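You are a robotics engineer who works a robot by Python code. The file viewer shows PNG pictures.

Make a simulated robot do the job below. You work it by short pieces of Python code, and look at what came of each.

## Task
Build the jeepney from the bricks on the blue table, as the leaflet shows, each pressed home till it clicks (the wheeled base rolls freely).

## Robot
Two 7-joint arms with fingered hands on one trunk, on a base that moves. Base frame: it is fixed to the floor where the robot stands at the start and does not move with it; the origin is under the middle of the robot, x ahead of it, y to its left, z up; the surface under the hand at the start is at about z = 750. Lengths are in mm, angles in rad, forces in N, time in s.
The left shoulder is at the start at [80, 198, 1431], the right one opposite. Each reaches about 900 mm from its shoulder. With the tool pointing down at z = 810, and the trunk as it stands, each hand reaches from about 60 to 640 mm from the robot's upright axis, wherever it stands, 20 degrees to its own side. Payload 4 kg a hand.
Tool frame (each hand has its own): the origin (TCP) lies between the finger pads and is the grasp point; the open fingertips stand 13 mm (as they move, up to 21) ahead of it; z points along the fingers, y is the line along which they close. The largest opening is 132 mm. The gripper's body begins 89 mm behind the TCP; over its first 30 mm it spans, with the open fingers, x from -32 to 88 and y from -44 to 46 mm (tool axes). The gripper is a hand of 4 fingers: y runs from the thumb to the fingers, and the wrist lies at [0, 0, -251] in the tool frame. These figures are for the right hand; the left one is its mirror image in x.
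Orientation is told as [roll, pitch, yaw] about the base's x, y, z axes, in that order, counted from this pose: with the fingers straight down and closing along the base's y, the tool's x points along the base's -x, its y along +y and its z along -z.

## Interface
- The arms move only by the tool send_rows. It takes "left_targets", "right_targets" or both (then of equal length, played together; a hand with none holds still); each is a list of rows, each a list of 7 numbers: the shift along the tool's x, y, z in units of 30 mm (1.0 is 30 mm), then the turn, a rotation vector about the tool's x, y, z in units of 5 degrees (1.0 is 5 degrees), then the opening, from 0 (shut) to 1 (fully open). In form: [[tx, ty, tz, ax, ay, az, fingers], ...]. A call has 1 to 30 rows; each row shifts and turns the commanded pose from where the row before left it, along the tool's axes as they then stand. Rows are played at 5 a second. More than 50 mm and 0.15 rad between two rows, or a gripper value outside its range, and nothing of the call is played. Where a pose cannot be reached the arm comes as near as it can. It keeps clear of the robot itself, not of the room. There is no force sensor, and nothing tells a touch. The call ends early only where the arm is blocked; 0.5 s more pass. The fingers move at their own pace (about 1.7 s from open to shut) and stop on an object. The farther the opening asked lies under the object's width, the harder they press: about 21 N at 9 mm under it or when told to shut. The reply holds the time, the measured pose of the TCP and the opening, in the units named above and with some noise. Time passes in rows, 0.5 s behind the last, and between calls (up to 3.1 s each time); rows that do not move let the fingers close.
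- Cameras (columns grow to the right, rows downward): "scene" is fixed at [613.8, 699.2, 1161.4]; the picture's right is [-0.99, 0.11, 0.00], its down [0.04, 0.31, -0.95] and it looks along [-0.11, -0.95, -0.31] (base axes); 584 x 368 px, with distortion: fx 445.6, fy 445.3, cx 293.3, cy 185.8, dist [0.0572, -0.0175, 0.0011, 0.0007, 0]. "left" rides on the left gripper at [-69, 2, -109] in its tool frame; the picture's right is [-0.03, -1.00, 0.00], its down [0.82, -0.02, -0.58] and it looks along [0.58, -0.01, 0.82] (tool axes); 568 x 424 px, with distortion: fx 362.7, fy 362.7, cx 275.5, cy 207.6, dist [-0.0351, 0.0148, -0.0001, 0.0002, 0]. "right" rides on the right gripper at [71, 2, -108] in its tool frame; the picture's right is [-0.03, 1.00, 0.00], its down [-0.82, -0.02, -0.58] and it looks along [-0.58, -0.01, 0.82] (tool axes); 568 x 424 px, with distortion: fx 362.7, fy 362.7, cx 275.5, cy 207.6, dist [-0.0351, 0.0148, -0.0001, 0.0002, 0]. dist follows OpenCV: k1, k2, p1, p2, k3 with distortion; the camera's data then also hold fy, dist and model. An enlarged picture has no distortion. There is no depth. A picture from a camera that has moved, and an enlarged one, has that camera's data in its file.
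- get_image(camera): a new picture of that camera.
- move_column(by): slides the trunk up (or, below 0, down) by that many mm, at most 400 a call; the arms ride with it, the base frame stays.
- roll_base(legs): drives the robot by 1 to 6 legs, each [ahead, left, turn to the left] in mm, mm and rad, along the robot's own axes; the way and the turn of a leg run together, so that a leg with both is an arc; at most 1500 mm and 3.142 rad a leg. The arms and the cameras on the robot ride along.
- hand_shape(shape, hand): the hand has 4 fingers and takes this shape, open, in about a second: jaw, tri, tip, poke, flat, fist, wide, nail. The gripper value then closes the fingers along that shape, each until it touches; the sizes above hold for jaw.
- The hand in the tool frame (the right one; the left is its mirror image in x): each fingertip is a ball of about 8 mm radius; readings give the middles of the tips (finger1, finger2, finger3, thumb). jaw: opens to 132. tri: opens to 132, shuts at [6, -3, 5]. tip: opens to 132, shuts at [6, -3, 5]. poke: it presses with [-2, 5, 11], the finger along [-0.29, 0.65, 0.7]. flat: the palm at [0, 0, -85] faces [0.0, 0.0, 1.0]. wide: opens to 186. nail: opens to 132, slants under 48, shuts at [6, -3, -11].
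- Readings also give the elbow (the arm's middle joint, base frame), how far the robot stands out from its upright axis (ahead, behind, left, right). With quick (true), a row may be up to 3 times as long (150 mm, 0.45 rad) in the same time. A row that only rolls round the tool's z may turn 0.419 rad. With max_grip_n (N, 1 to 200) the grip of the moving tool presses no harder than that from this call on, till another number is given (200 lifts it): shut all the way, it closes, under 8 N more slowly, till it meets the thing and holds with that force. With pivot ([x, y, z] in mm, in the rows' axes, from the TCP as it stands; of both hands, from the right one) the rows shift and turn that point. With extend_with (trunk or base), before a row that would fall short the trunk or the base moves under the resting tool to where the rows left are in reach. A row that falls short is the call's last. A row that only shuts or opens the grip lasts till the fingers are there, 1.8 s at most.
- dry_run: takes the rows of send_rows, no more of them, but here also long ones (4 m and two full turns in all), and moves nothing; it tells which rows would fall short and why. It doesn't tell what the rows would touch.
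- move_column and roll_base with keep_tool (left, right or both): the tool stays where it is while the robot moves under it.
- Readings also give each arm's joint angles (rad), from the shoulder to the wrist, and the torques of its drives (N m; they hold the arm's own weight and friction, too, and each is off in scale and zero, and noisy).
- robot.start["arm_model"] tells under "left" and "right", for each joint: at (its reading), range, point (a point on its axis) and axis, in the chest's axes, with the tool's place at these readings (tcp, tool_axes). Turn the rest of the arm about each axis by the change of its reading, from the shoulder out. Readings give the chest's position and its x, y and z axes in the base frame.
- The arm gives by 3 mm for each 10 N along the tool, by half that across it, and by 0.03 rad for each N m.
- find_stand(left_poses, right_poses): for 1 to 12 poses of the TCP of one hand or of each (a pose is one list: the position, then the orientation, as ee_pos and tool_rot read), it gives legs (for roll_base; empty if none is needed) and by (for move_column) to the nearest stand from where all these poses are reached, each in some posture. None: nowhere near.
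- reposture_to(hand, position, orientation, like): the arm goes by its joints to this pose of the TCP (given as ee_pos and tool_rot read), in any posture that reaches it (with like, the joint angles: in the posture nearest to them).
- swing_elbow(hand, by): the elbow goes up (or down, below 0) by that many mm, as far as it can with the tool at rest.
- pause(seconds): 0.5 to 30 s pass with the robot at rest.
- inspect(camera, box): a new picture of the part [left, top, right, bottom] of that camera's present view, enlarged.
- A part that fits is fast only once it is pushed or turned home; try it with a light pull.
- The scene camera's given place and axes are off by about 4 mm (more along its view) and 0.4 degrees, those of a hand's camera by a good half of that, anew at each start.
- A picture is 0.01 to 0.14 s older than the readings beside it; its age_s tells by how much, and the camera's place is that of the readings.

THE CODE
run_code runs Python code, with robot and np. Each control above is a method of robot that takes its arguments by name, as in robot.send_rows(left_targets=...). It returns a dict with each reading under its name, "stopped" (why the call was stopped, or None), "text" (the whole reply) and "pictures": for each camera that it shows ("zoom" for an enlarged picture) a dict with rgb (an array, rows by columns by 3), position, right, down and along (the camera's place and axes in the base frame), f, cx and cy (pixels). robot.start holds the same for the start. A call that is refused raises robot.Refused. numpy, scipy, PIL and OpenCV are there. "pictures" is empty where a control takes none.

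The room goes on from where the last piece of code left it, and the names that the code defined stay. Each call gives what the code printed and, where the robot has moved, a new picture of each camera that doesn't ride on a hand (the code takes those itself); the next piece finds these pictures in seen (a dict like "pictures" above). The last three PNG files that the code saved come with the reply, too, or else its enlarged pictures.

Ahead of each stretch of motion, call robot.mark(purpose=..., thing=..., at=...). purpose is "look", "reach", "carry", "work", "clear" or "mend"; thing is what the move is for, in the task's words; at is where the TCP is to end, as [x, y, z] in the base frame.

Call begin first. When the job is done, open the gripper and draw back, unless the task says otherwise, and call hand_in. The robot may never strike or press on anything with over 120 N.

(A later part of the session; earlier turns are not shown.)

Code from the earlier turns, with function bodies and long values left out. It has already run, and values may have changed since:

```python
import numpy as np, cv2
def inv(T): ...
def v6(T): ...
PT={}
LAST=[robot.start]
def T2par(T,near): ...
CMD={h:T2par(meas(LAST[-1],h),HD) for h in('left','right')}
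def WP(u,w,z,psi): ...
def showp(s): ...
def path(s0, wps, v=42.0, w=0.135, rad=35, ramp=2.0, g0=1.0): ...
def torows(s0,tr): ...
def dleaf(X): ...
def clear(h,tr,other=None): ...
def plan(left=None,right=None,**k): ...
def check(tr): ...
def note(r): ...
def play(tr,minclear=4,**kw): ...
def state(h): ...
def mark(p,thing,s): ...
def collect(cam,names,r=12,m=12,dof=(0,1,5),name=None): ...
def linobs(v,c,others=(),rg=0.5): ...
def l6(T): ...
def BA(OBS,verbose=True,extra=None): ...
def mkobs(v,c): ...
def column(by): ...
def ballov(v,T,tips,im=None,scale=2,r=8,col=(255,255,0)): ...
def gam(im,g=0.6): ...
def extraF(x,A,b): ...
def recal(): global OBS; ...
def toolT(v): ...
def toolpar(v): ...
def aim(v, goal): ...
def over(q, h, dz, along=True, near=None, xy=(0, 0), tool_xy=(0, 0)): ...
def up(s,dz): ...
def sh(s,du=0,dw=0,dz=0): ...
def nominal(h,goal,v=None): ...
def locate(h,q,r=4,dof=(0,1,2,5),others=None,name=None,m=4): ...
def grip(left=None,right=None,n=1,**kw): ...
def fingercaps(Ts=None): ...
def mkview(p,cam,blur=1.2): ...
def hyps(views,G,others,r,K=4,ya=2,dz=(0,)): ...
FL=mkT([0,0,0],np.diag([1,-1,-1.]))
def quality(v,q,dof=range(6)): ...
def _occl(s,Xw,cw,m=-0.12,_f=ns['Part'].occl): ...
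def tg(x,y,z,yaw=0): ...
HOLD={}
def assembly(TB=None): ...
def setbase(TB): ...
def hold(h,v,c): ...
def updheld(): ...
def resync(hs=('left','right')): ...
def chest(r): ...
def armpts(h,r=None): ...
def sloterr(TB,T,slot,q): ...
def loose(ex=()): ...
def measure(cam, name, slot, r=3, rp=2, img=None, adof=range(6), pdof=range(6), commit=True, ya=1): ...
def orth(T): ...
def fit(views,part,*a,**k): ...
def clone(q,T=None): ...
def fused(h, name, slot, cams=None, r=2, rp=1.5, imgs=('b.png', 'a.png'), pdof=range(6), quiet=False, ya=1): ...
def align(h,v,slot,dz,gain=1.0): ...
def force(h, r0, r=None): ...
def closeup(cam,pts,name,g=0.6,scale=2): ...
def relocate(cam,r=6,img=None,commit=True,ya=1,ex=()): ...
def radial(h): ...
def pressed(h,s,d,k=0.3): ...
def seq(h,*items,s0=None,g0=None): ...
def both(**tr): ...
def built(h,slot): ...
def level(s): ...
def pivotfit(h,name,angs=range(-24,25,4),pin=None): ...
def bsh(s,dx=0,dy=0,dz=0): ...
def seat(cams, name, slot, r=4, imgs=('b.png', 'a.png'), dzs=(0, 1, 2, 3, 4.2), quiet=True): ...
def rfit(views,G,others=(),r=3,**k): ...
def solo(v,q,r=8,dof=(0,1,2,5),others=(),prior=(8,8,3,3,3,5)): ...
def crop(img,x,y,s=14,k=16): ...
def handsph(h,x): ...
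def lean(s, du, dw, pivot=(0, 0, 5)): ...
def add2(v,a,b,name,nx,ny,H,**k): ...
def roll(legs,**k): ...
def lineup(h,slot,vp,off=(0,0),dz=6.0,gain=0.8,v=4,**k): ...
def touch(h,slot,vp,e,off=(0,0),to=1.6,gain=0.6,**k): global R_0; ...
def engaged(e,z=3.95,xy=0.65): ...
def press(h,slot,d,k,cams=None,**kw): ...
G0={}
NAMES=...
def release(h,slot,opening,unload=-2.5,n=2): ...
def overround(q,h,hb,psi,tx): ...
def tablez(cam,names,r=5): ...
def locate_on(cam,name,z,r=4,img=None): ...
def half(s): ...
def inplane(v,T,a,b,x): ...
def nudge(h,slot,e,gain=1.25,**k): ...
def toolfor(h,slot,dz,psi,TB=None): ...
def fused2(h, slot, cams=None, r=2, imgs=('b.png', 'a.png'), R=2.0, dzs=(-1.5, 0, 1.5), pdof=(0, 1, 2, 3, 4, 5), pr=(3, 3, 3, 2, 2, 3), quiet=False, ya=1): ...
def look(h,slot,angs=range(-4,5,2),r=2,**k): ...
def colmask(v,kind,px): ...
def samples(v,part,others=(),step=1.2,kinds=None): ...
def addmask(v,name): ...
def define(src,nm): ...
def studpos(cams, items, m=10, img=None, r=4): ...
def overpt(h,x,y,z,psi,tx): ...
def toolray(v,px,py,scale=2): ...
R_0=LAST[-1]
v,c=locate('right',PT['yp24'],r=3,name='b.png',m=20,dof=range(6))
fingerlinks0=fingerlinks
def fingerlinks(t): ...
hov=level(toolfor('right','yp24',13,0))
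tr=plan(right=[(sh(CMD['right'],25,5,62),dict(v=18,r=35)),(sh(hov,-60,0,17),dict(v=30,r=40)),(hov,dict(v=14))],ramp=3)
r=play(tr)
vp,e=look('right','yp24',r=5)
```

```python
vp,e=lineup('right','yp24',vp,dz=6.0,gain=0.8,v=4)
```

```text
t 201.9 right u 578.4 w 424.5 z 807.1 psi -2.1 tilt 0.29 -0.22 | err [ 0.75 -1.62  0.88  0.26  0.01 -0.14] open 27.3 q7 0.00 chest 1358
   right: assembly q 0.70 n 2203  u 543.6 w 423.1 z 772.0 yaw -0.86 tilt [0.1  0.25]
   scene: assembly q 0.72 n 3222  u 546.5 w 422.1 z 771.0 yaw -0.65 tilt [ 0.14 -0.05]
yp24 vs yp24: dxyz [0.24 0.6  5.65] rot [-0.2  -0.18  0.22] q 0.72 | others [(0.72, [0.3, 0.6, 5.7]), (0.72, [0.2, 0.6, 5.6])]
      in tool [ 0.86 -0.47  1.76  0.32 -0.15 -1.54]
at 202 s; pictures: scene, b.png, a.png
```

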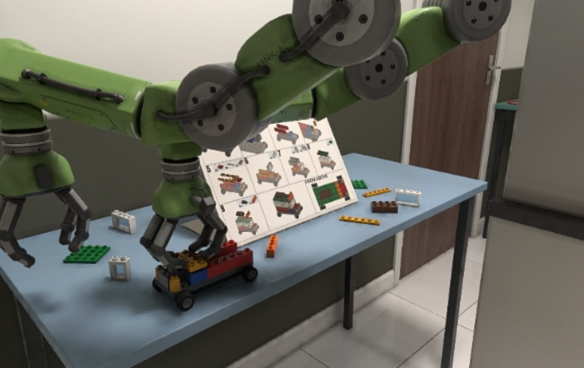

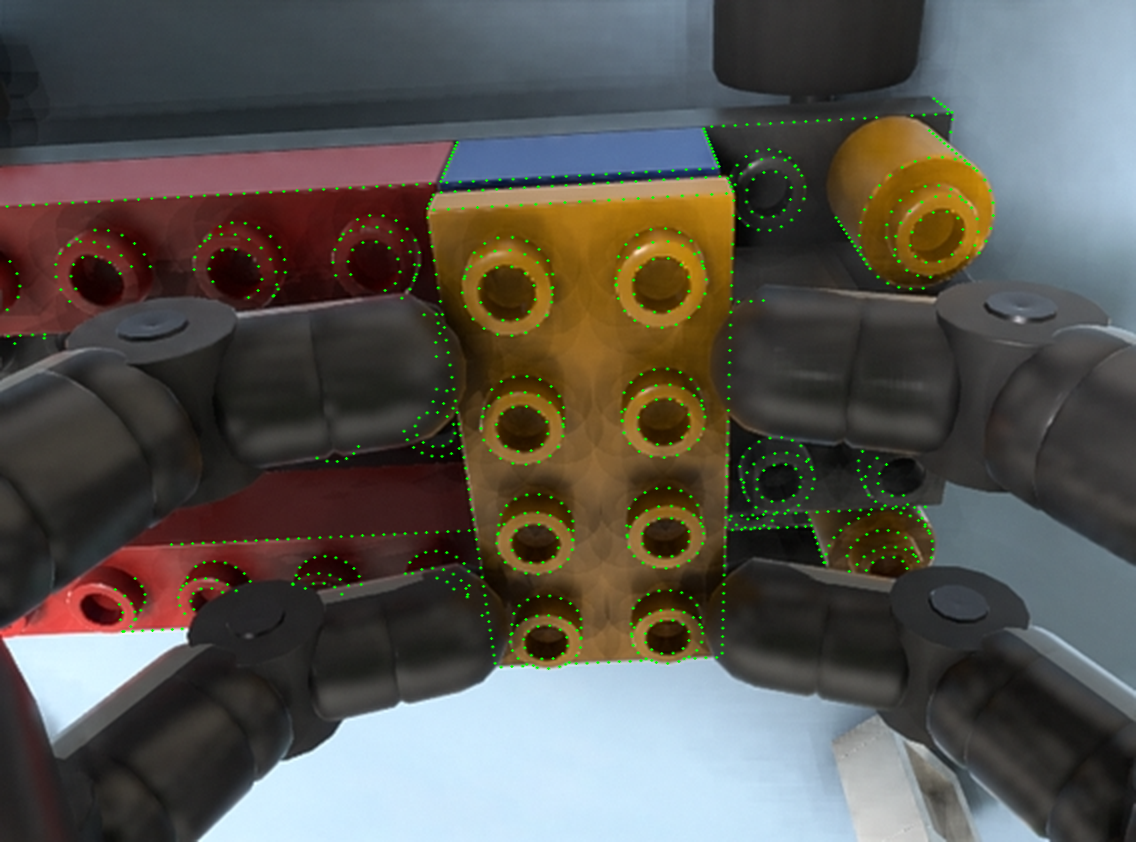

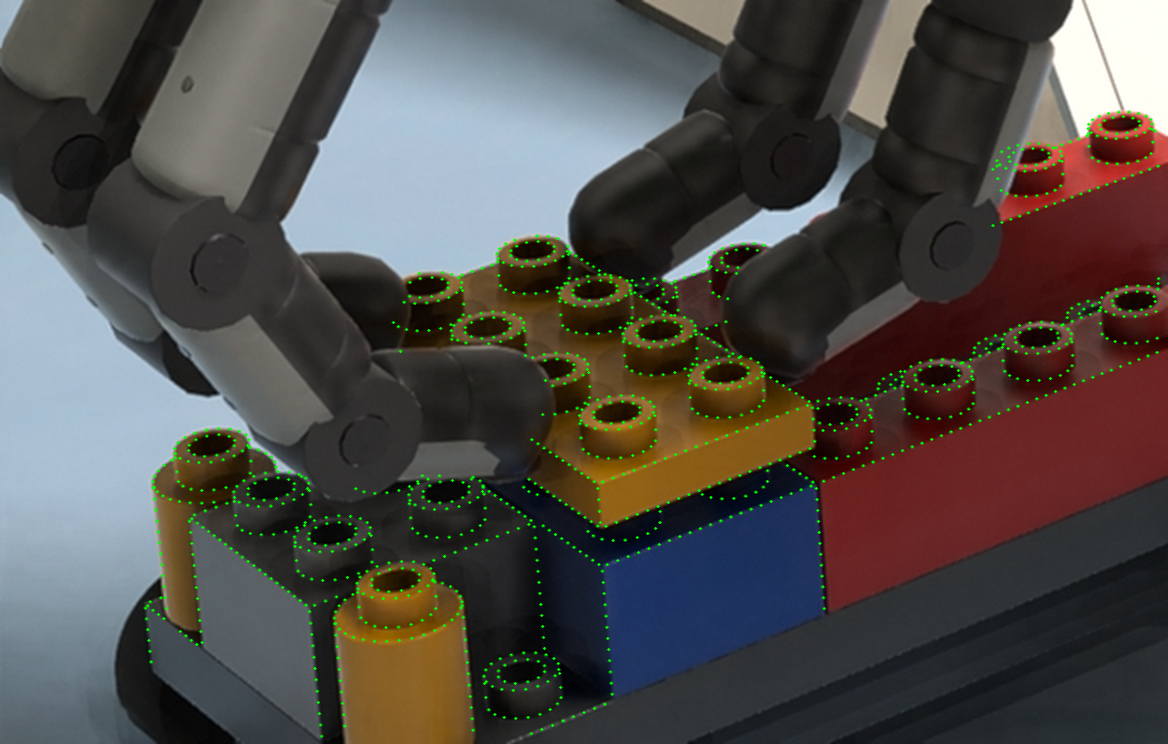

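```python
vp,e=touch('right','yp24',vp,e,to=1.8,gain=0.6); print(LAST[-1]['right_fingertips'])
```

```text
t 203.0 right u 576.8 w 425.1 z 805.2 psi -2.5 tilt 0.27 -0.09 | err [-0.63 -1.57  2.84  0.15 -0.04 -0.18] open 27.5 q7 0.00 chest 1358
   F [1.06 2.42 1.01]
   right: assembly q 0.69 n 2212  u 543.8 w 421.5 z 771.1 yaw -0.82 tilt [0.16 0.14]
   scene: assembly q 0.72 n 3209  u 546.0 w 422.1 z 771.0 yaw -0.65 tilt [ 0.14 -0.05]
yp24 vs yp24: dxyz [ 0.26 -0.88  4.08] rot [ 0.1  -0.09  0.01] q 0.72 | others [(0.72, [0.3, -0.9, 4.1]), (0.72, [0.3, -0.9, 4.1])]
      in tool [ 0.82 -0.47  1.68  0.47  0.03 -1.6 ]
[[18.4, 19.3, -12.1], [-17.9, 20.3, -11.7], [-19.0, -20.4, -12.1], [19.0, -21.6, -11.7]]
at 203 s; pictures: scene, b.png, a.png
```

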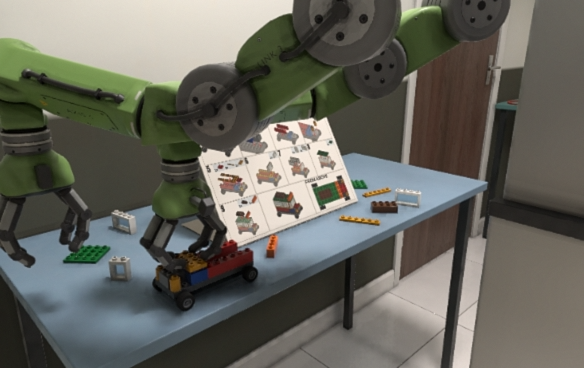

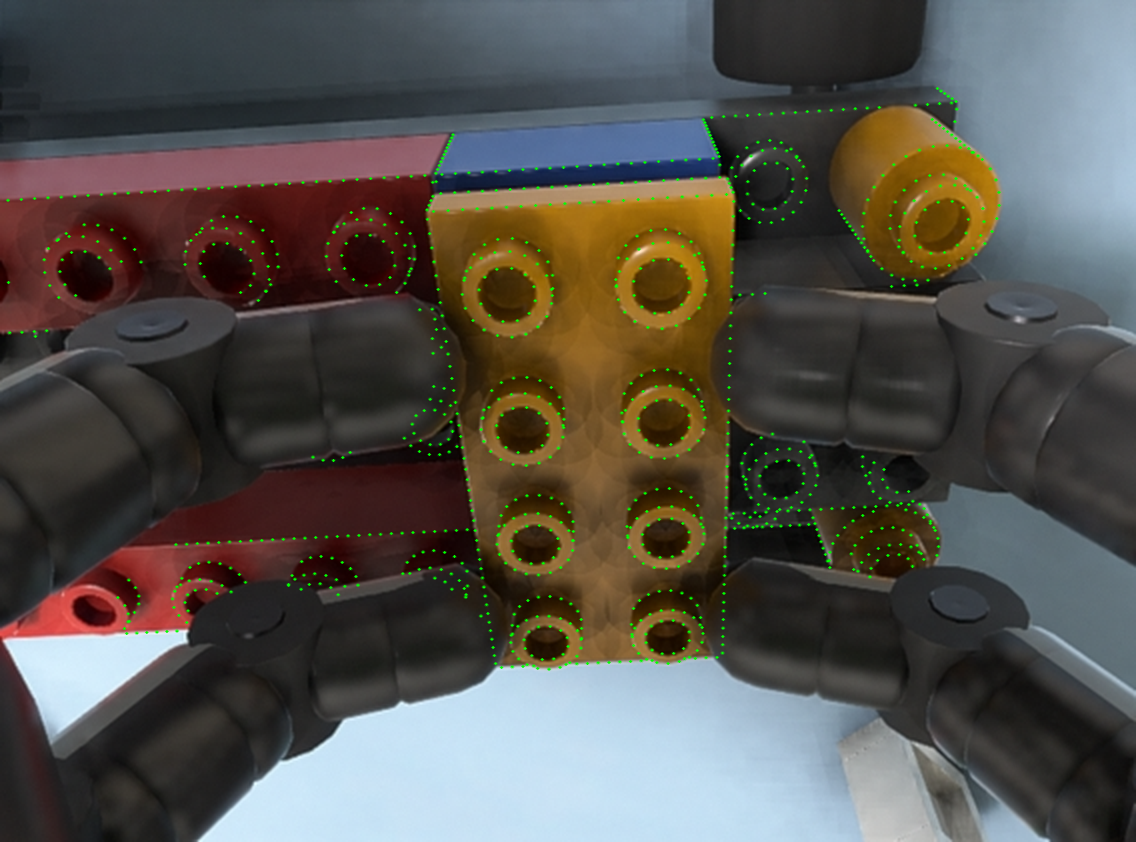

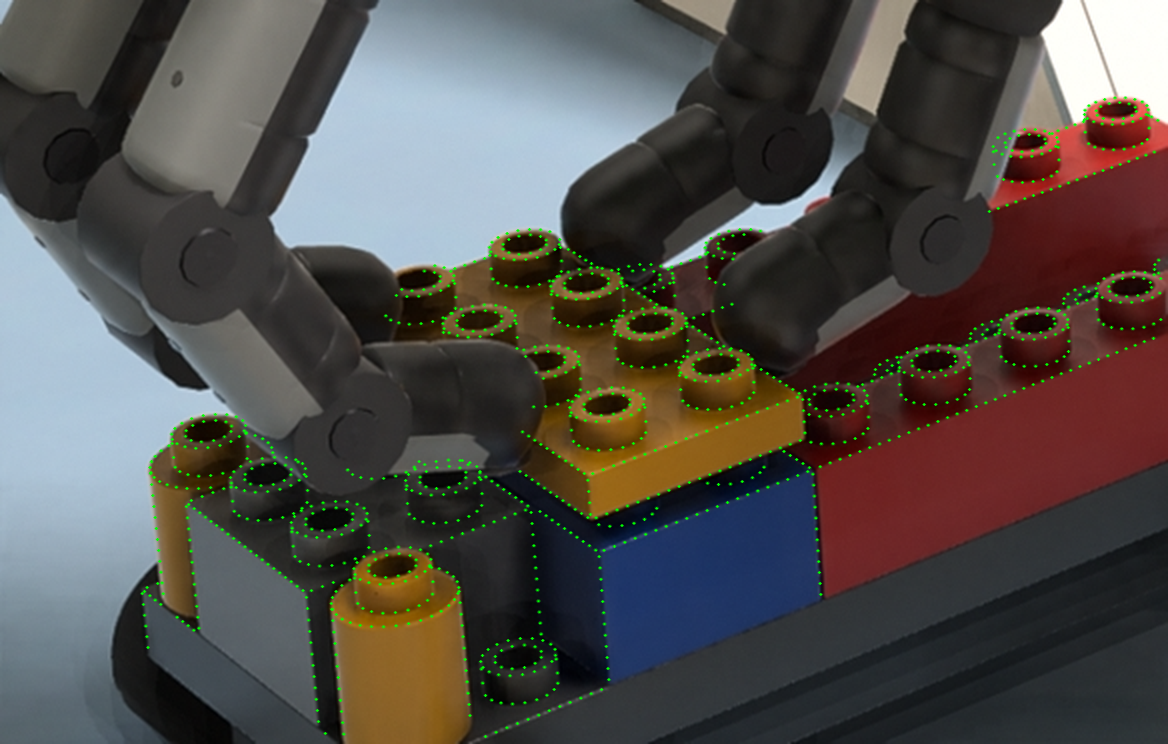

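```python
vp,e=nudge('right','yp24',e,gain=1.2)
```

```text
t 204.5 right u 577.5 w 425.1 z 804.9 psi -2.4 tilt 0.37 -0.02 | err [ 0.31 -0.53  2.53  0.26  0.05 -0.11] open 27.5 q7 0.00 chest 1358
   F [0.3  0.58 1.99]
   right: assembly q 0.68 n 2077  u 543.9 w 421.4 z 771.1 yaw -0.74 tilt [0.12 0.22]
   scene: assembly q 0.73 n 3220  u 546.1 w 422.0 z 770.9 yaw -0.51 tilt [ 0.11 -0.03]
yp24 vs yp24: dxyz [-0.11  0.02  3.51] rot [0.02 0.07 0.02] q 0.73 | others [(0.73, [-0.1, 0.0, 3.5]), (0.73, [-0.1, 0.0, 3.5])]
      in tool [ 0.75 -0.45  1.6   0.55 -0.03 -1.71]
at 204 s; pictures: scene, b.png, a.png
```

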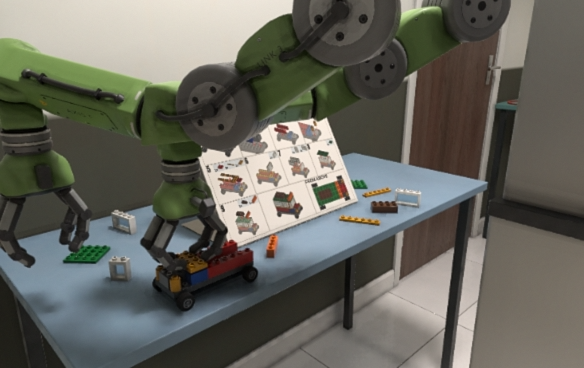

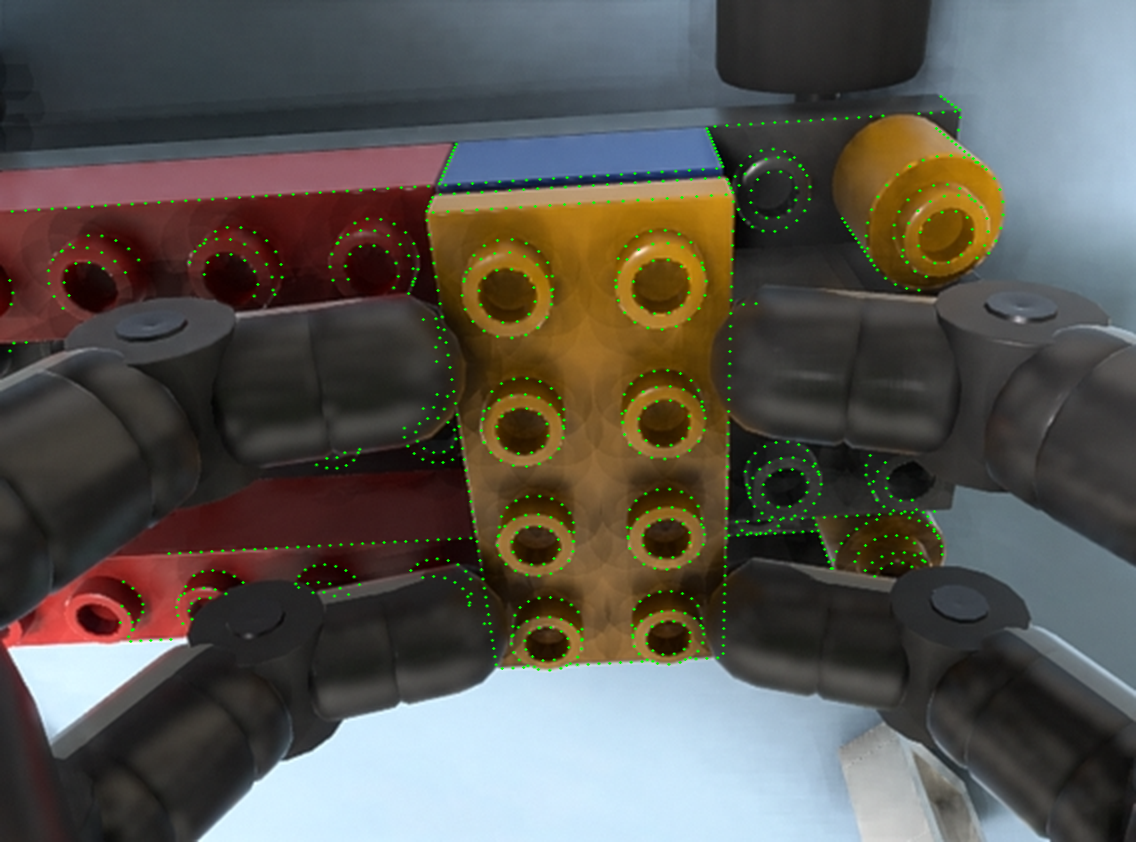

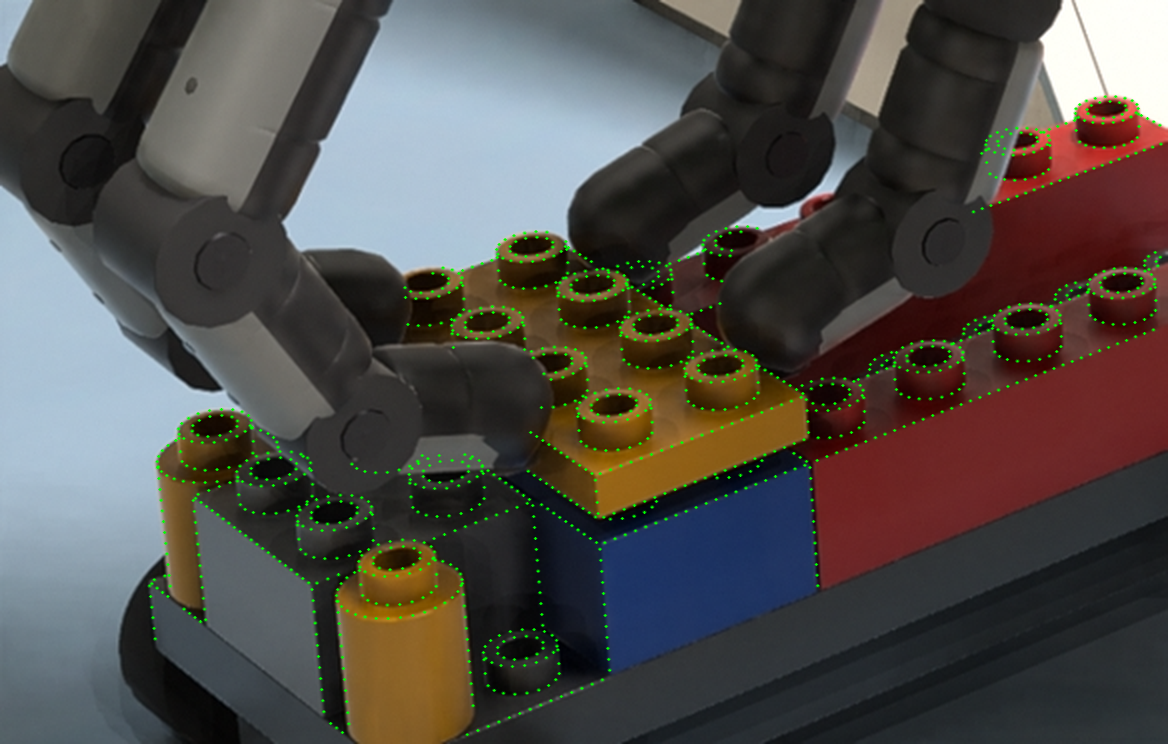

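```python
vp,e=press('right','yp24',7,0.29)
```

```text
t 205.4 right u 577.8 w 425.0 z 803.3 psi -2.2 tilt 0.51 -0.63 | err [ 2.34  0.48  6.33  0.38  0.19 -0.71] open 27.9 q7 -0.01 chest 1356
   F [-0.3   1.51 10.2 ] [[18.4, 19.3, -12.1], [-17.9, 20.3, -11.7], [-19.0, -20.4, -12.1], [19.0, -21.6, -11.7]]
   right: assembly q 0.68 n 2054  u 546.0 w 422.3 z 772.5 yaw -0.70 tilt [0.07 0.21]
   scene: assembly q 0.72 n 3205  u 547.6 w 421.9 z 771.0 yaw -0.50 tilt [ 0.13 -0.04]
yp24 in yp24: dxyz [-0.14 -0.01  3.18] rot [-0.09 -0.28  0.02] q 0.73 corner gaps [3.06 3.21 3.15 3.31]
      in tool [ 0.72 -0.35  0.89  0.51  0.02 -1.71]
at 206 s; pictures: scene, b.png, a.png
```

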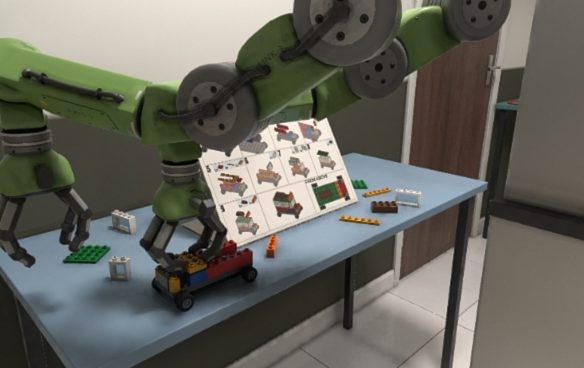

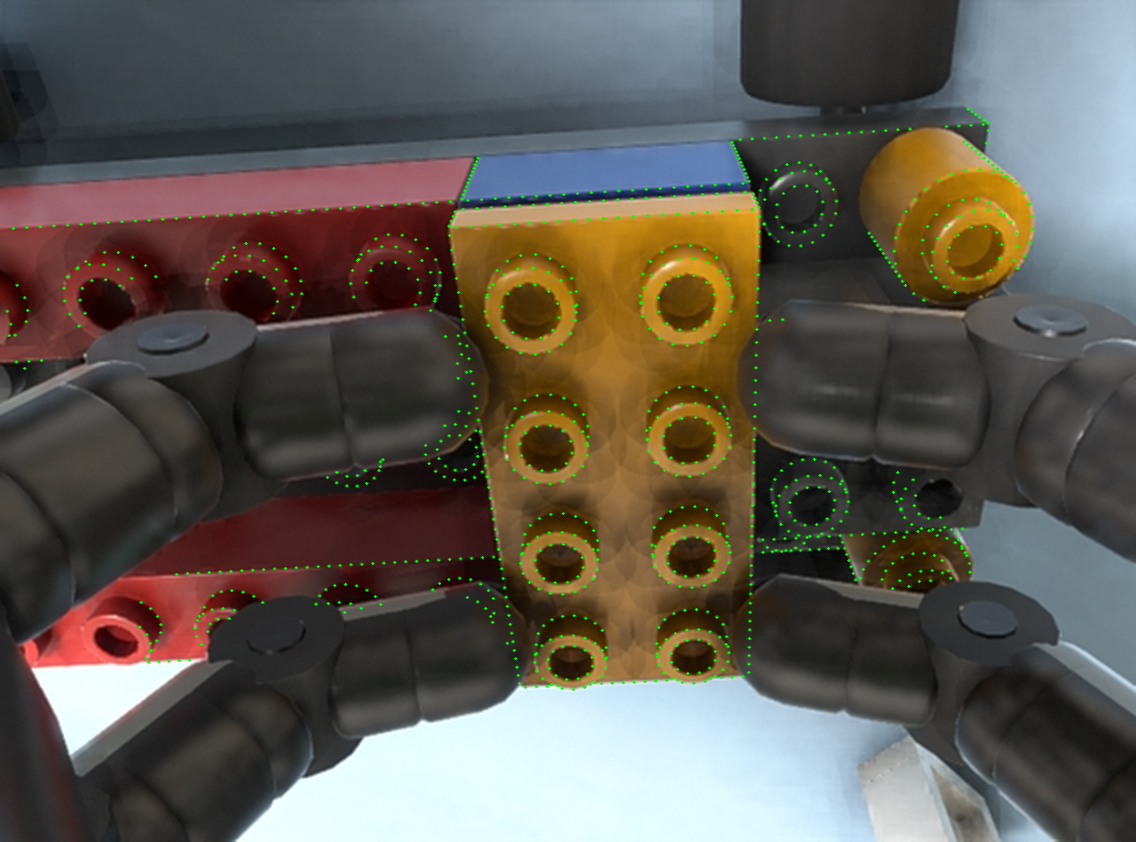

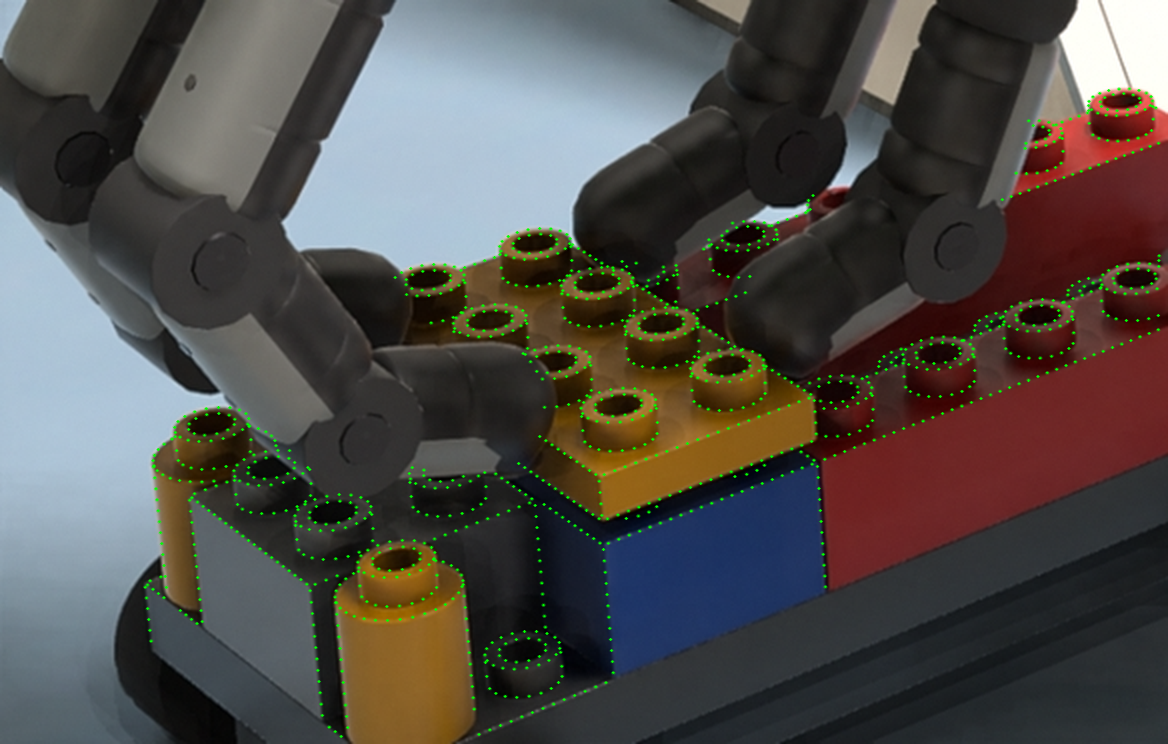

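```python
def press(h,slot,d,k,cams=None,mg=None,**kw):
    r=play(plan(**{h:[(pressed(h,up(G0[h],3.4),d,k),dict(v=3.5))]}),**({} if mg is None else dict(max_grip_n=mg))); print('   F',force(h,R_0),r[h+'_fingertips'])
    return seat(cams or [h,'scene'],HOLD[h][0],slot,**kw)
vp,e=press('right','yp24',18.5,0.30,mg=12)
```

```text
t 207.0 right u 578.4 w 425.4 z 799.9 psi -2.3 tilt 0.28 -0.71 | err [ 5.82  2.86 14.43  0.32 -0.03 -0.8 ] open 28.9 q7 -0.02 chest 1356
   F [-0.52  1.22 24.22] [[18.1, 20.6, -13.2], [-17.9, 20.3, -11.7], [-18.6, -20.7, -12.8], [19.6, -22.2, -13.2]]
   right: assembly q 0.68 n 1835  u 545.3 w 419.8 z 771.7 yaw -0.75 tilt [0.16 0.18]
   scene: assembly q 0.68 n 3054  u 547.1 w 421.9 z 771.0 yaw -0.49 tilt [ 0.08 -0.04]
yp24 in yp24: dxyz [-0.13  0.06  0.61] rot [0.18 0.03 0.02] q 0.71 corner gaps [0.72 0.7  0.52 0.51]
      in tool [ 0.7  -0.35 -0.02  1.05  0.65 -1.56]
at 207 s; pictures: scene, b.png, a.png
```

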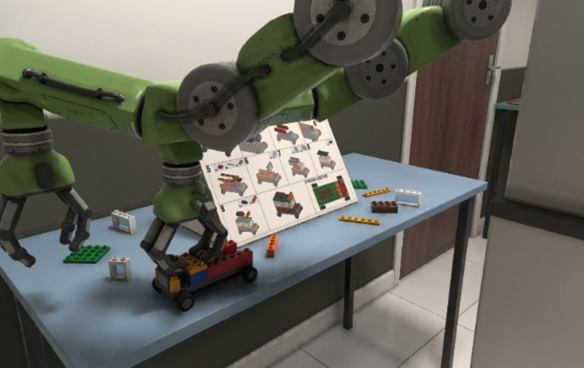

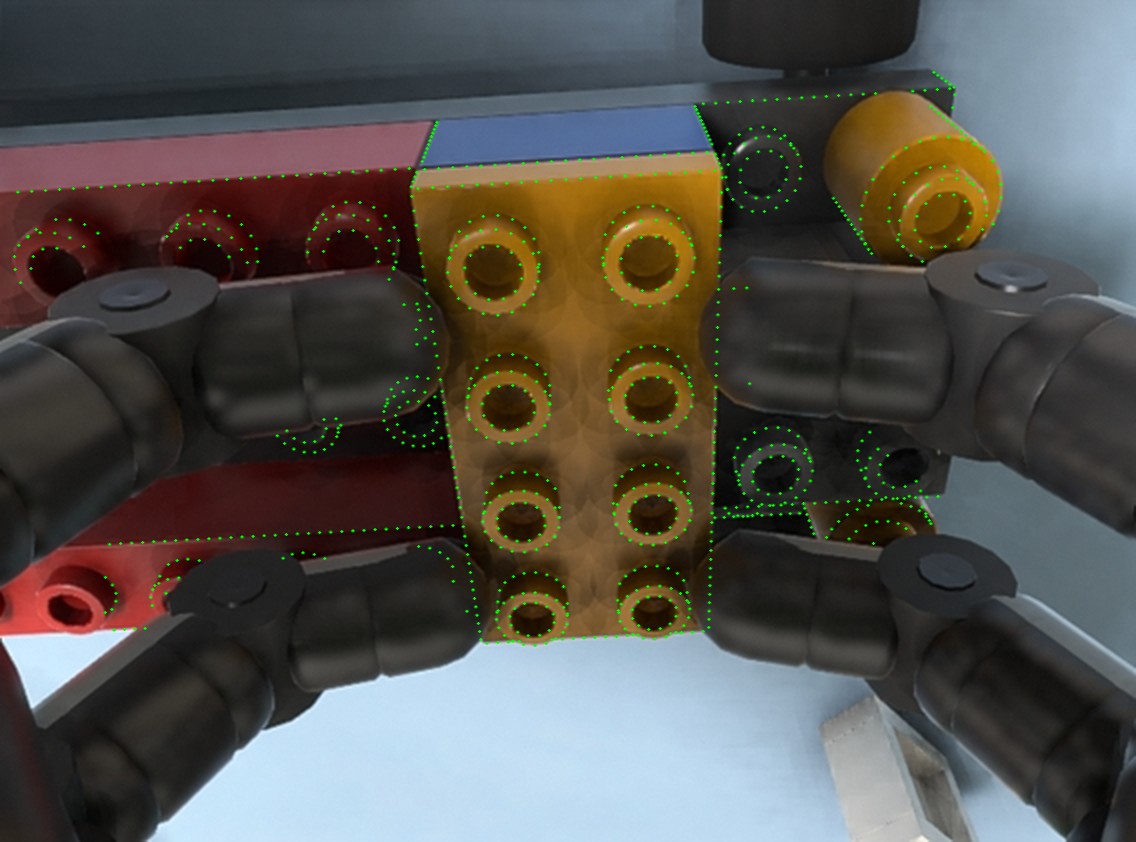

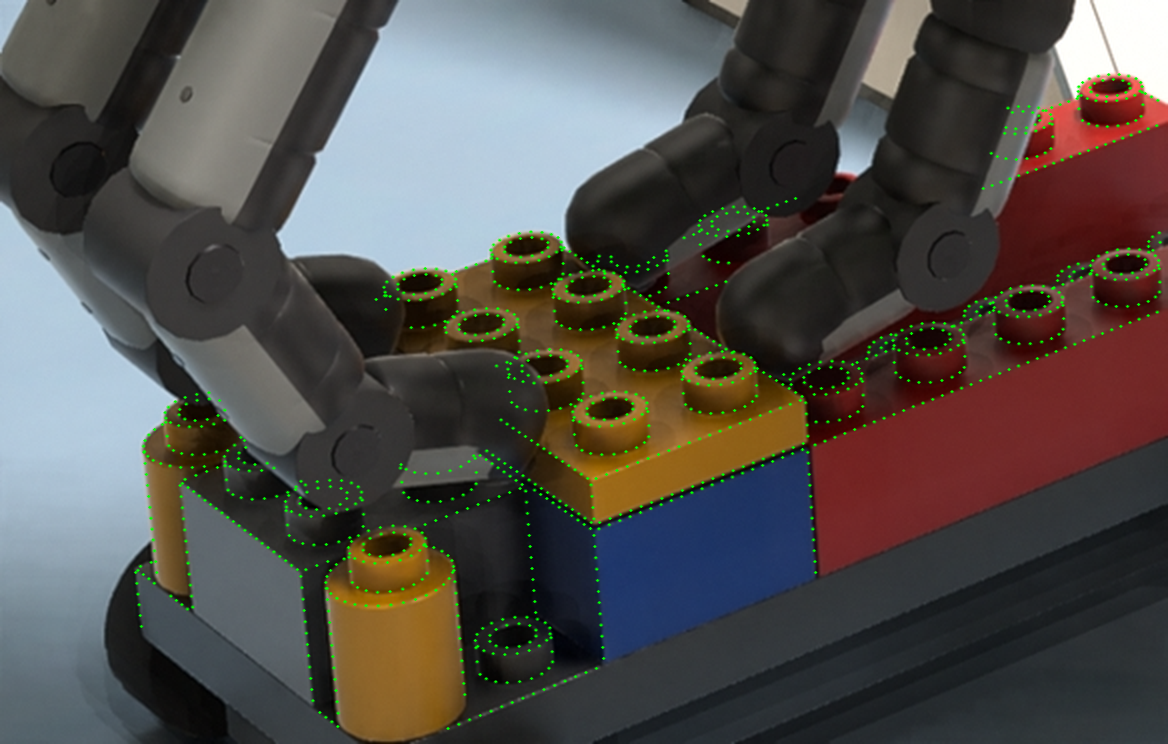

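```python
vp,e=press('right','yp24',24,0.30)
```

```text
t 208.1 right u 576.9 w 426.0 z 799.3 psi -2.2 tilt 0.26 -0.87 | err [ 5.77  4.33 19.33  0.38 -0.06 -0.96] open 30.0 q7 -0.02 chest 1357
   F [-0.25  0.28 33.04] [[17.7, 21.5, -13.3], [-18.0, 21.4, -13.2], [-17.9, -19.3, -13.3], [18.7, -22.1, -13.6]]
   right: assembly q 0.68 n 1870  u 545.3 w 420.5 z 772.0 yaw -0.67 tilt [0.19 0.24]
   scene: assembly q 0.65 n 3056  u 547.1 w 422.1 z 770.9 yaw -0.52 tilt [ 0.11 -0.03]
yp24 in yp24: dxyz [-0.13  0.04  0.42] rot [0.25 0.92 0.03] q 0.72 corner gaps [0.82 0.31 0.54 0.03]
      in tool [ 0.72 -0.02 -0.56  1.98  0.82 -1.6 ]
at 208 s; pictures: scene, b.png, a.png
```

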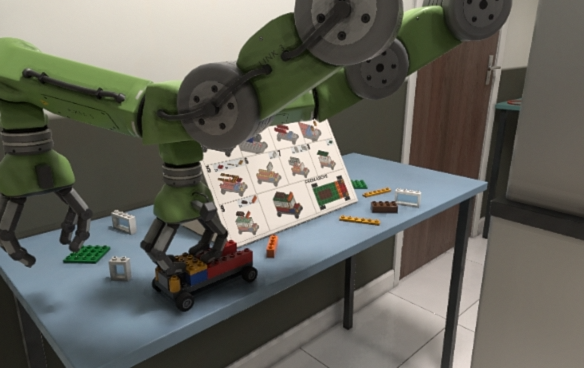

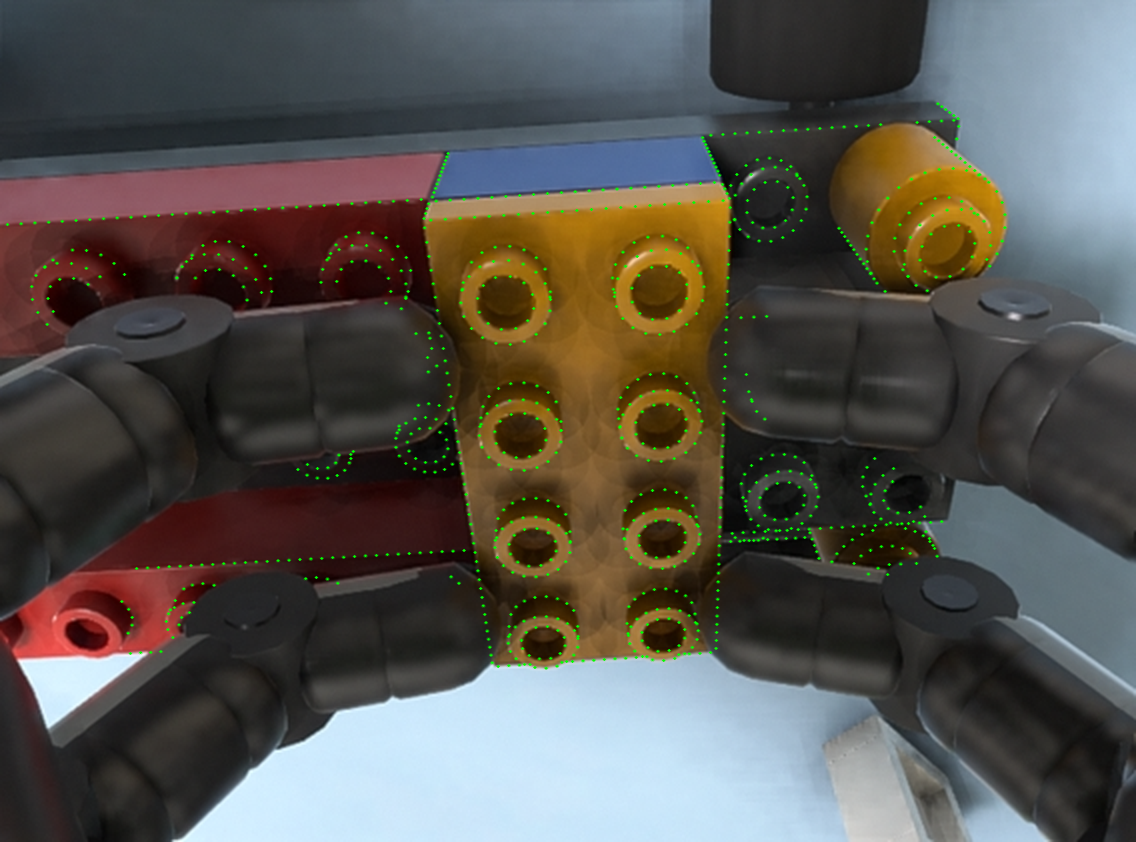

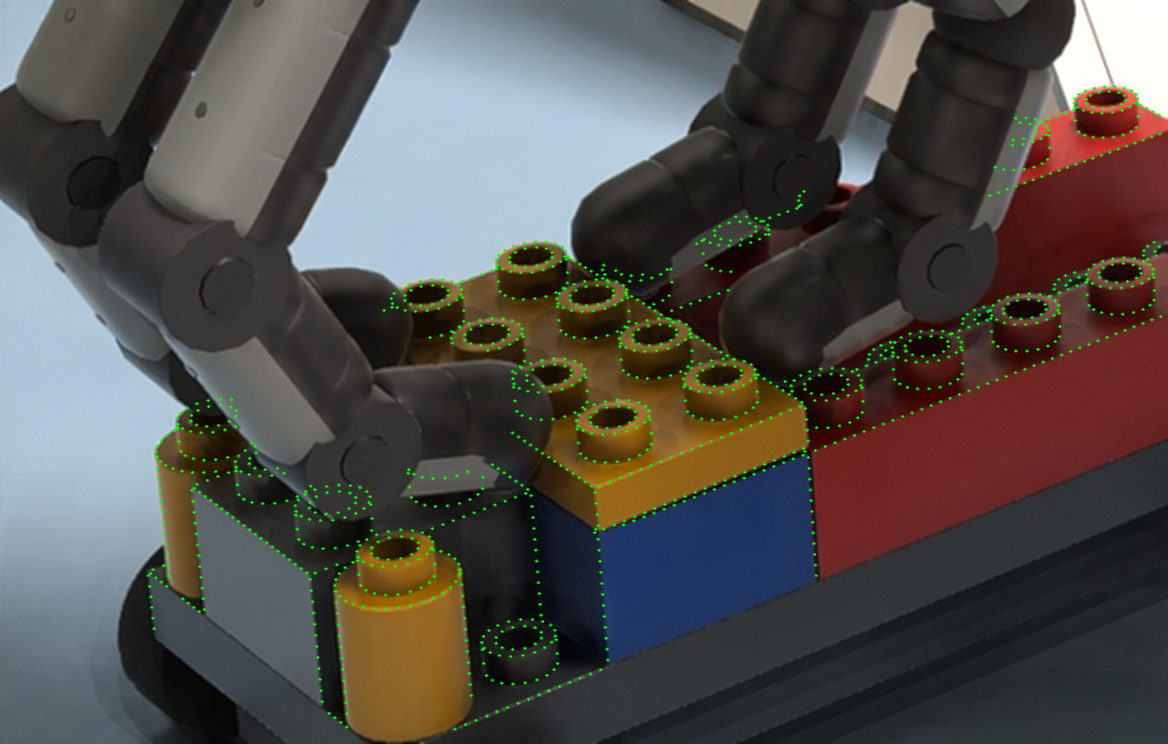

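```python
a=up(G0['right'],4.5)
r=play(both(right=seq('right',('move',[(up(G0['right'],-1),dict(v=6,r=0)),(a,dict(v=3))]),('wait',2))),max_grip_n=5); print(r['right_fingertips'],force('right',R_0))
vp,e=seat(['right','scene'],'yp24','yp24')
```

```text
t 210.6 right u 576.8 w 424.8 z 806.4 psi -2.4 tilt 0.38 -0.15 | err [-0.31 -0.87  1.33  0.26  0.07 -0.24] open 27.6 q7 0.01 chest 1356
[[17.9, 18.9, -11.7], [-17.5, 20.8, -11.8], [-18.2, -20.6, -12.2], [19.5, -23.2, -12.3]] [ 0.06  1.31 -2.03]
   right: assembly q 0.41 n 2069  u 544.5 w 422.8 z 774.3 yaw -1.05 tilt [ 0.51 -0.04]
   scene: assembly q 0.54 n 2977  u 543.8 w 425.1 z 773.2 yaw -1.62 tilt [ 0.02 -0.76]
yp24 in yp24: dxyz [ 0.   -0.05  0.46] rot [0.04 0.34 0.57] q 0.50 corner gaps [0.57 0.39 0.53 0.34]
      in tool [-0.38  1.15  5.88  0.75  0.5  -1.94]
at 211 s; pictures: scene, b.png, a.png
```

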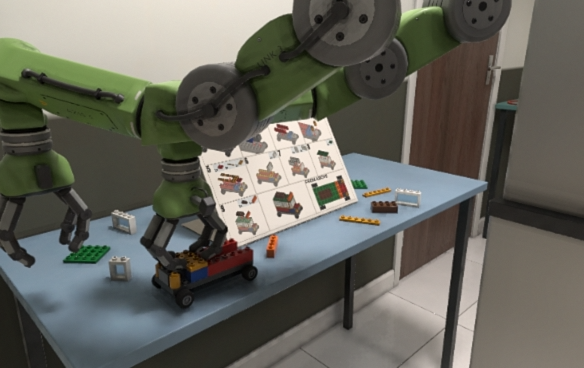

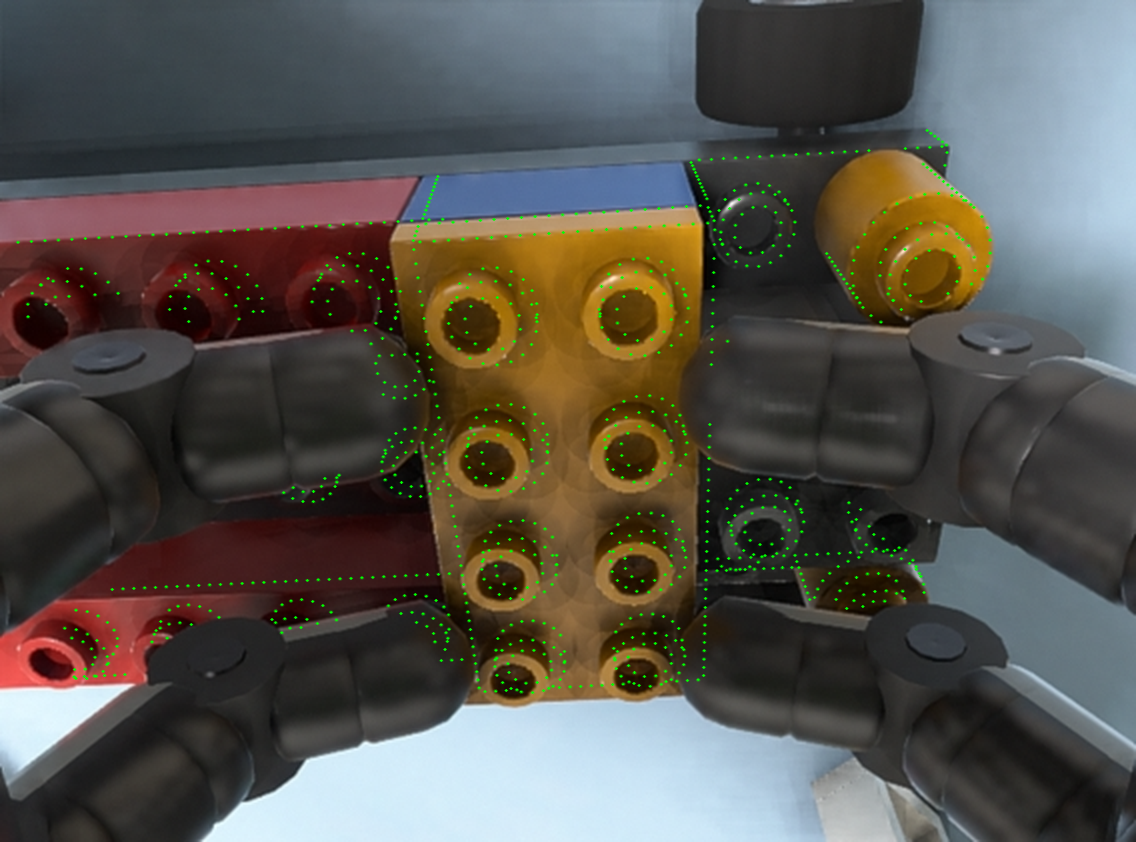

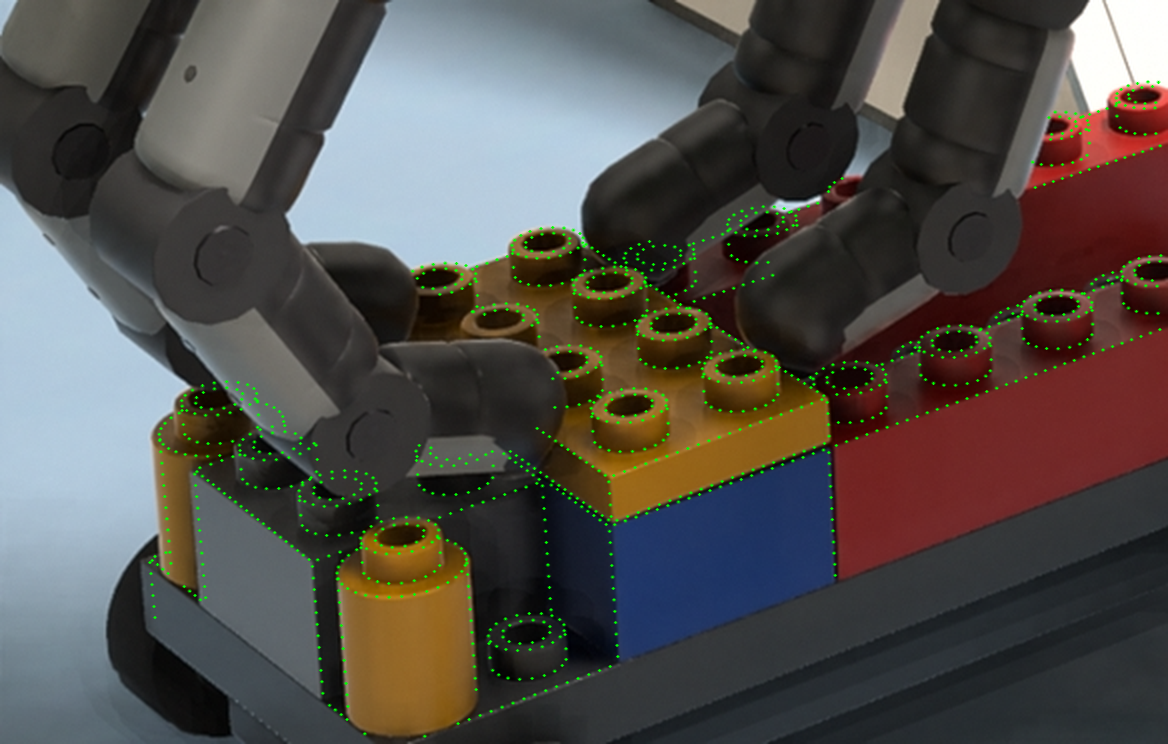

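```python
a=up(G0['right'],-0.8); b=up(G0['right'],5.5)
r=play(both(right=seq('right',('move',[(a,dict(v=2.2))]),('grip',35,2),('wait',1),('move',[(b,dict(v=4))]),('grip',19,2),('wait',1)))); print(r['right_fingertips'],force('right',R_0))
vp,e=seat(['right','scene'],'yp24','yp24',r=5)
```

```text
t 216.0 right u 577.3 w 424.6 z 806.9 psi -2.2 tilt 0.38 -0.15 | err [ 0.17 -1.01  0.83  0.38  0.07 -0.24] open 19.3 q7 0.01 chest 1356
[[17.8, 15.7, -11.4], [-18.3, 18.3, -11.5], [-17.8, -17.2, -10.5], [18.4, -18.0, -11.0]] [ 1.09  2.26 -1.02]
   right: assembly q 0.71 n 1954  u 543.7 w 422.0 z 773.8 yaw -0.68 tilt [0.22 0.01]
   scene: assembly q 0.71 n 3252  u 546.9 w 421.5 z 771.1 yaw -0.43 tilt [ 0.13 -0.05]
yp24 in yp24: dxyz [-0.18  0.07  0.35] rot [ 0.16  1.18 -0.03] q 0.69 corner gaps [ 0.76  0.12  0.59 -0.06]
      in tool [ 0.73 -0.39  7.11  1.57  0.36 -1.65]
at 216 s; pictures: scene, b.png, a.png
```

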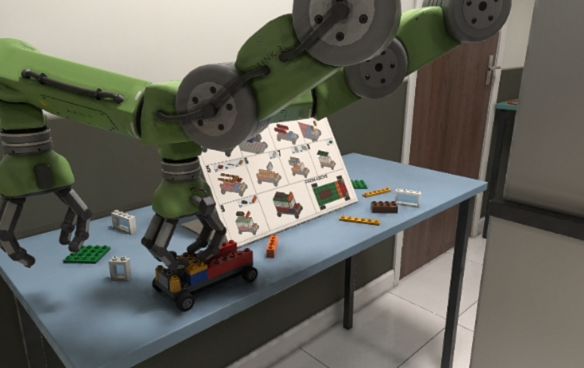

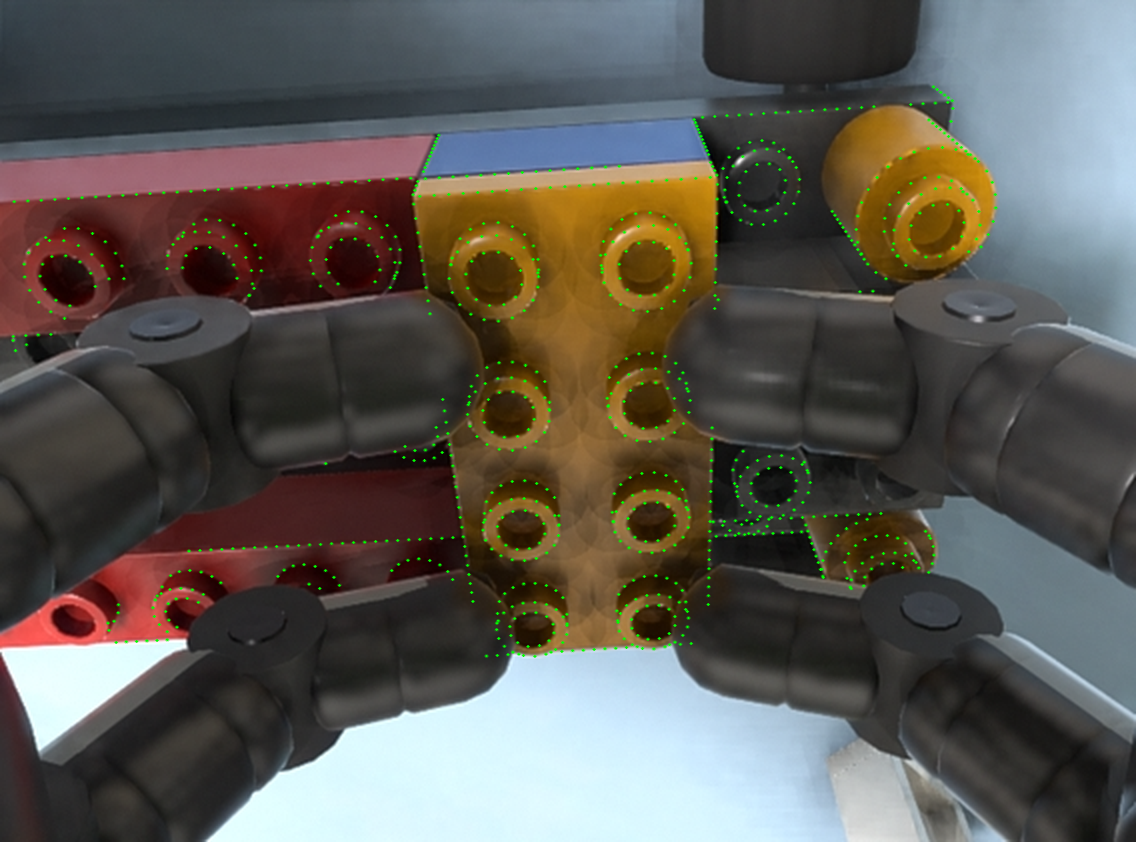

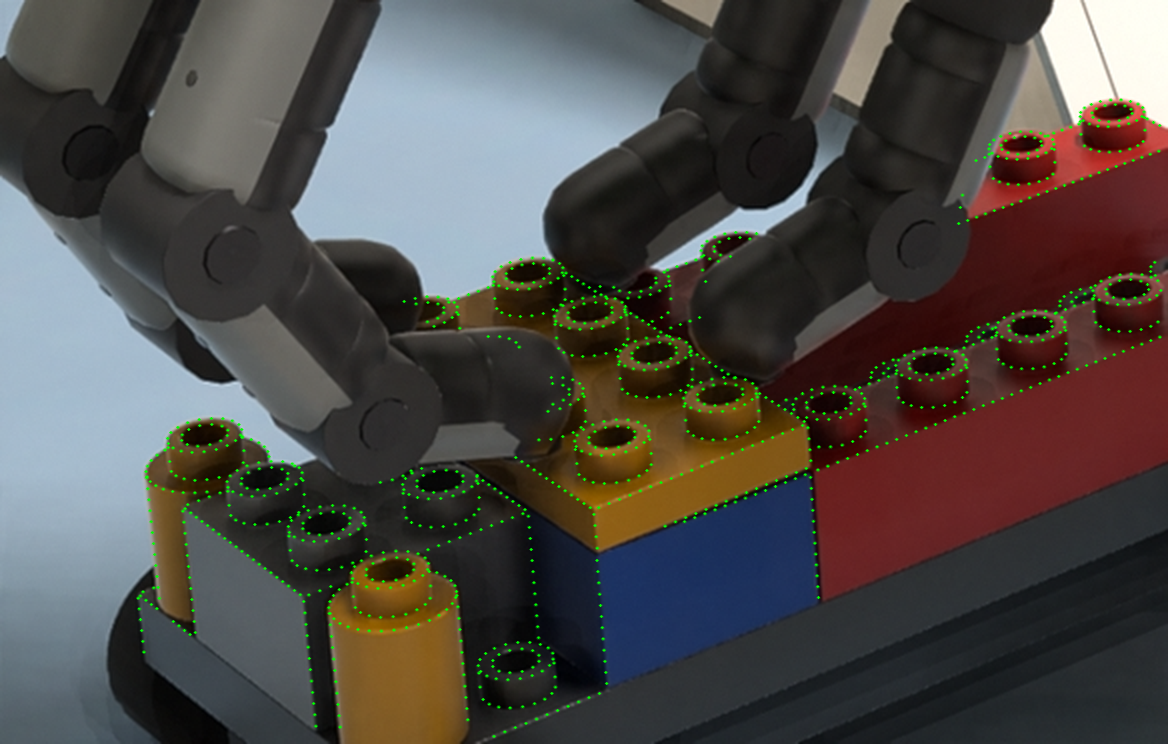

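```python
vp,e=press('right','yp24',19.5,0.30,mg=200)
```

```text
t 218.3 right u 578.3 w 424.6 z 803.1 psi -2.2 tilt 0.29 -1.12 | err [ 6.04  2.24 18.63  0.44 -0.02 -1.21] open 22.4 q7 -0.02 chest 1357
   F [ 0.84  0.61 29.95] [[18.3, 16.8, -13.0], [-17.8, 19.5, -12.7], [-17.2, -16.5, -13.1], [18.5, -17.7, -12.5]]
   right: assembly q 0.72 n 1798  u 545.4 w 421.9 z 771.5 yaw -0.76 tilt [0.2 0.1]
   scene: assembly q 0.72 n 3228  u 548.1 w 421.7 z 771.0 yaw -0.47 tilt [ 0.15 -0.05]
yp24 in yp24: dxyz [-0.09 -0.01 -0.1 ] rot [ 0.08  0.02 -0.11] q 0.66 corner gaps [-0.05 -0.06 -0.14 -0.14]
      in tool [ 0.76 -0.    2.72  1.26  0.77 -1.38]
at 218 s; pictures: scene, b.png, a.png
```

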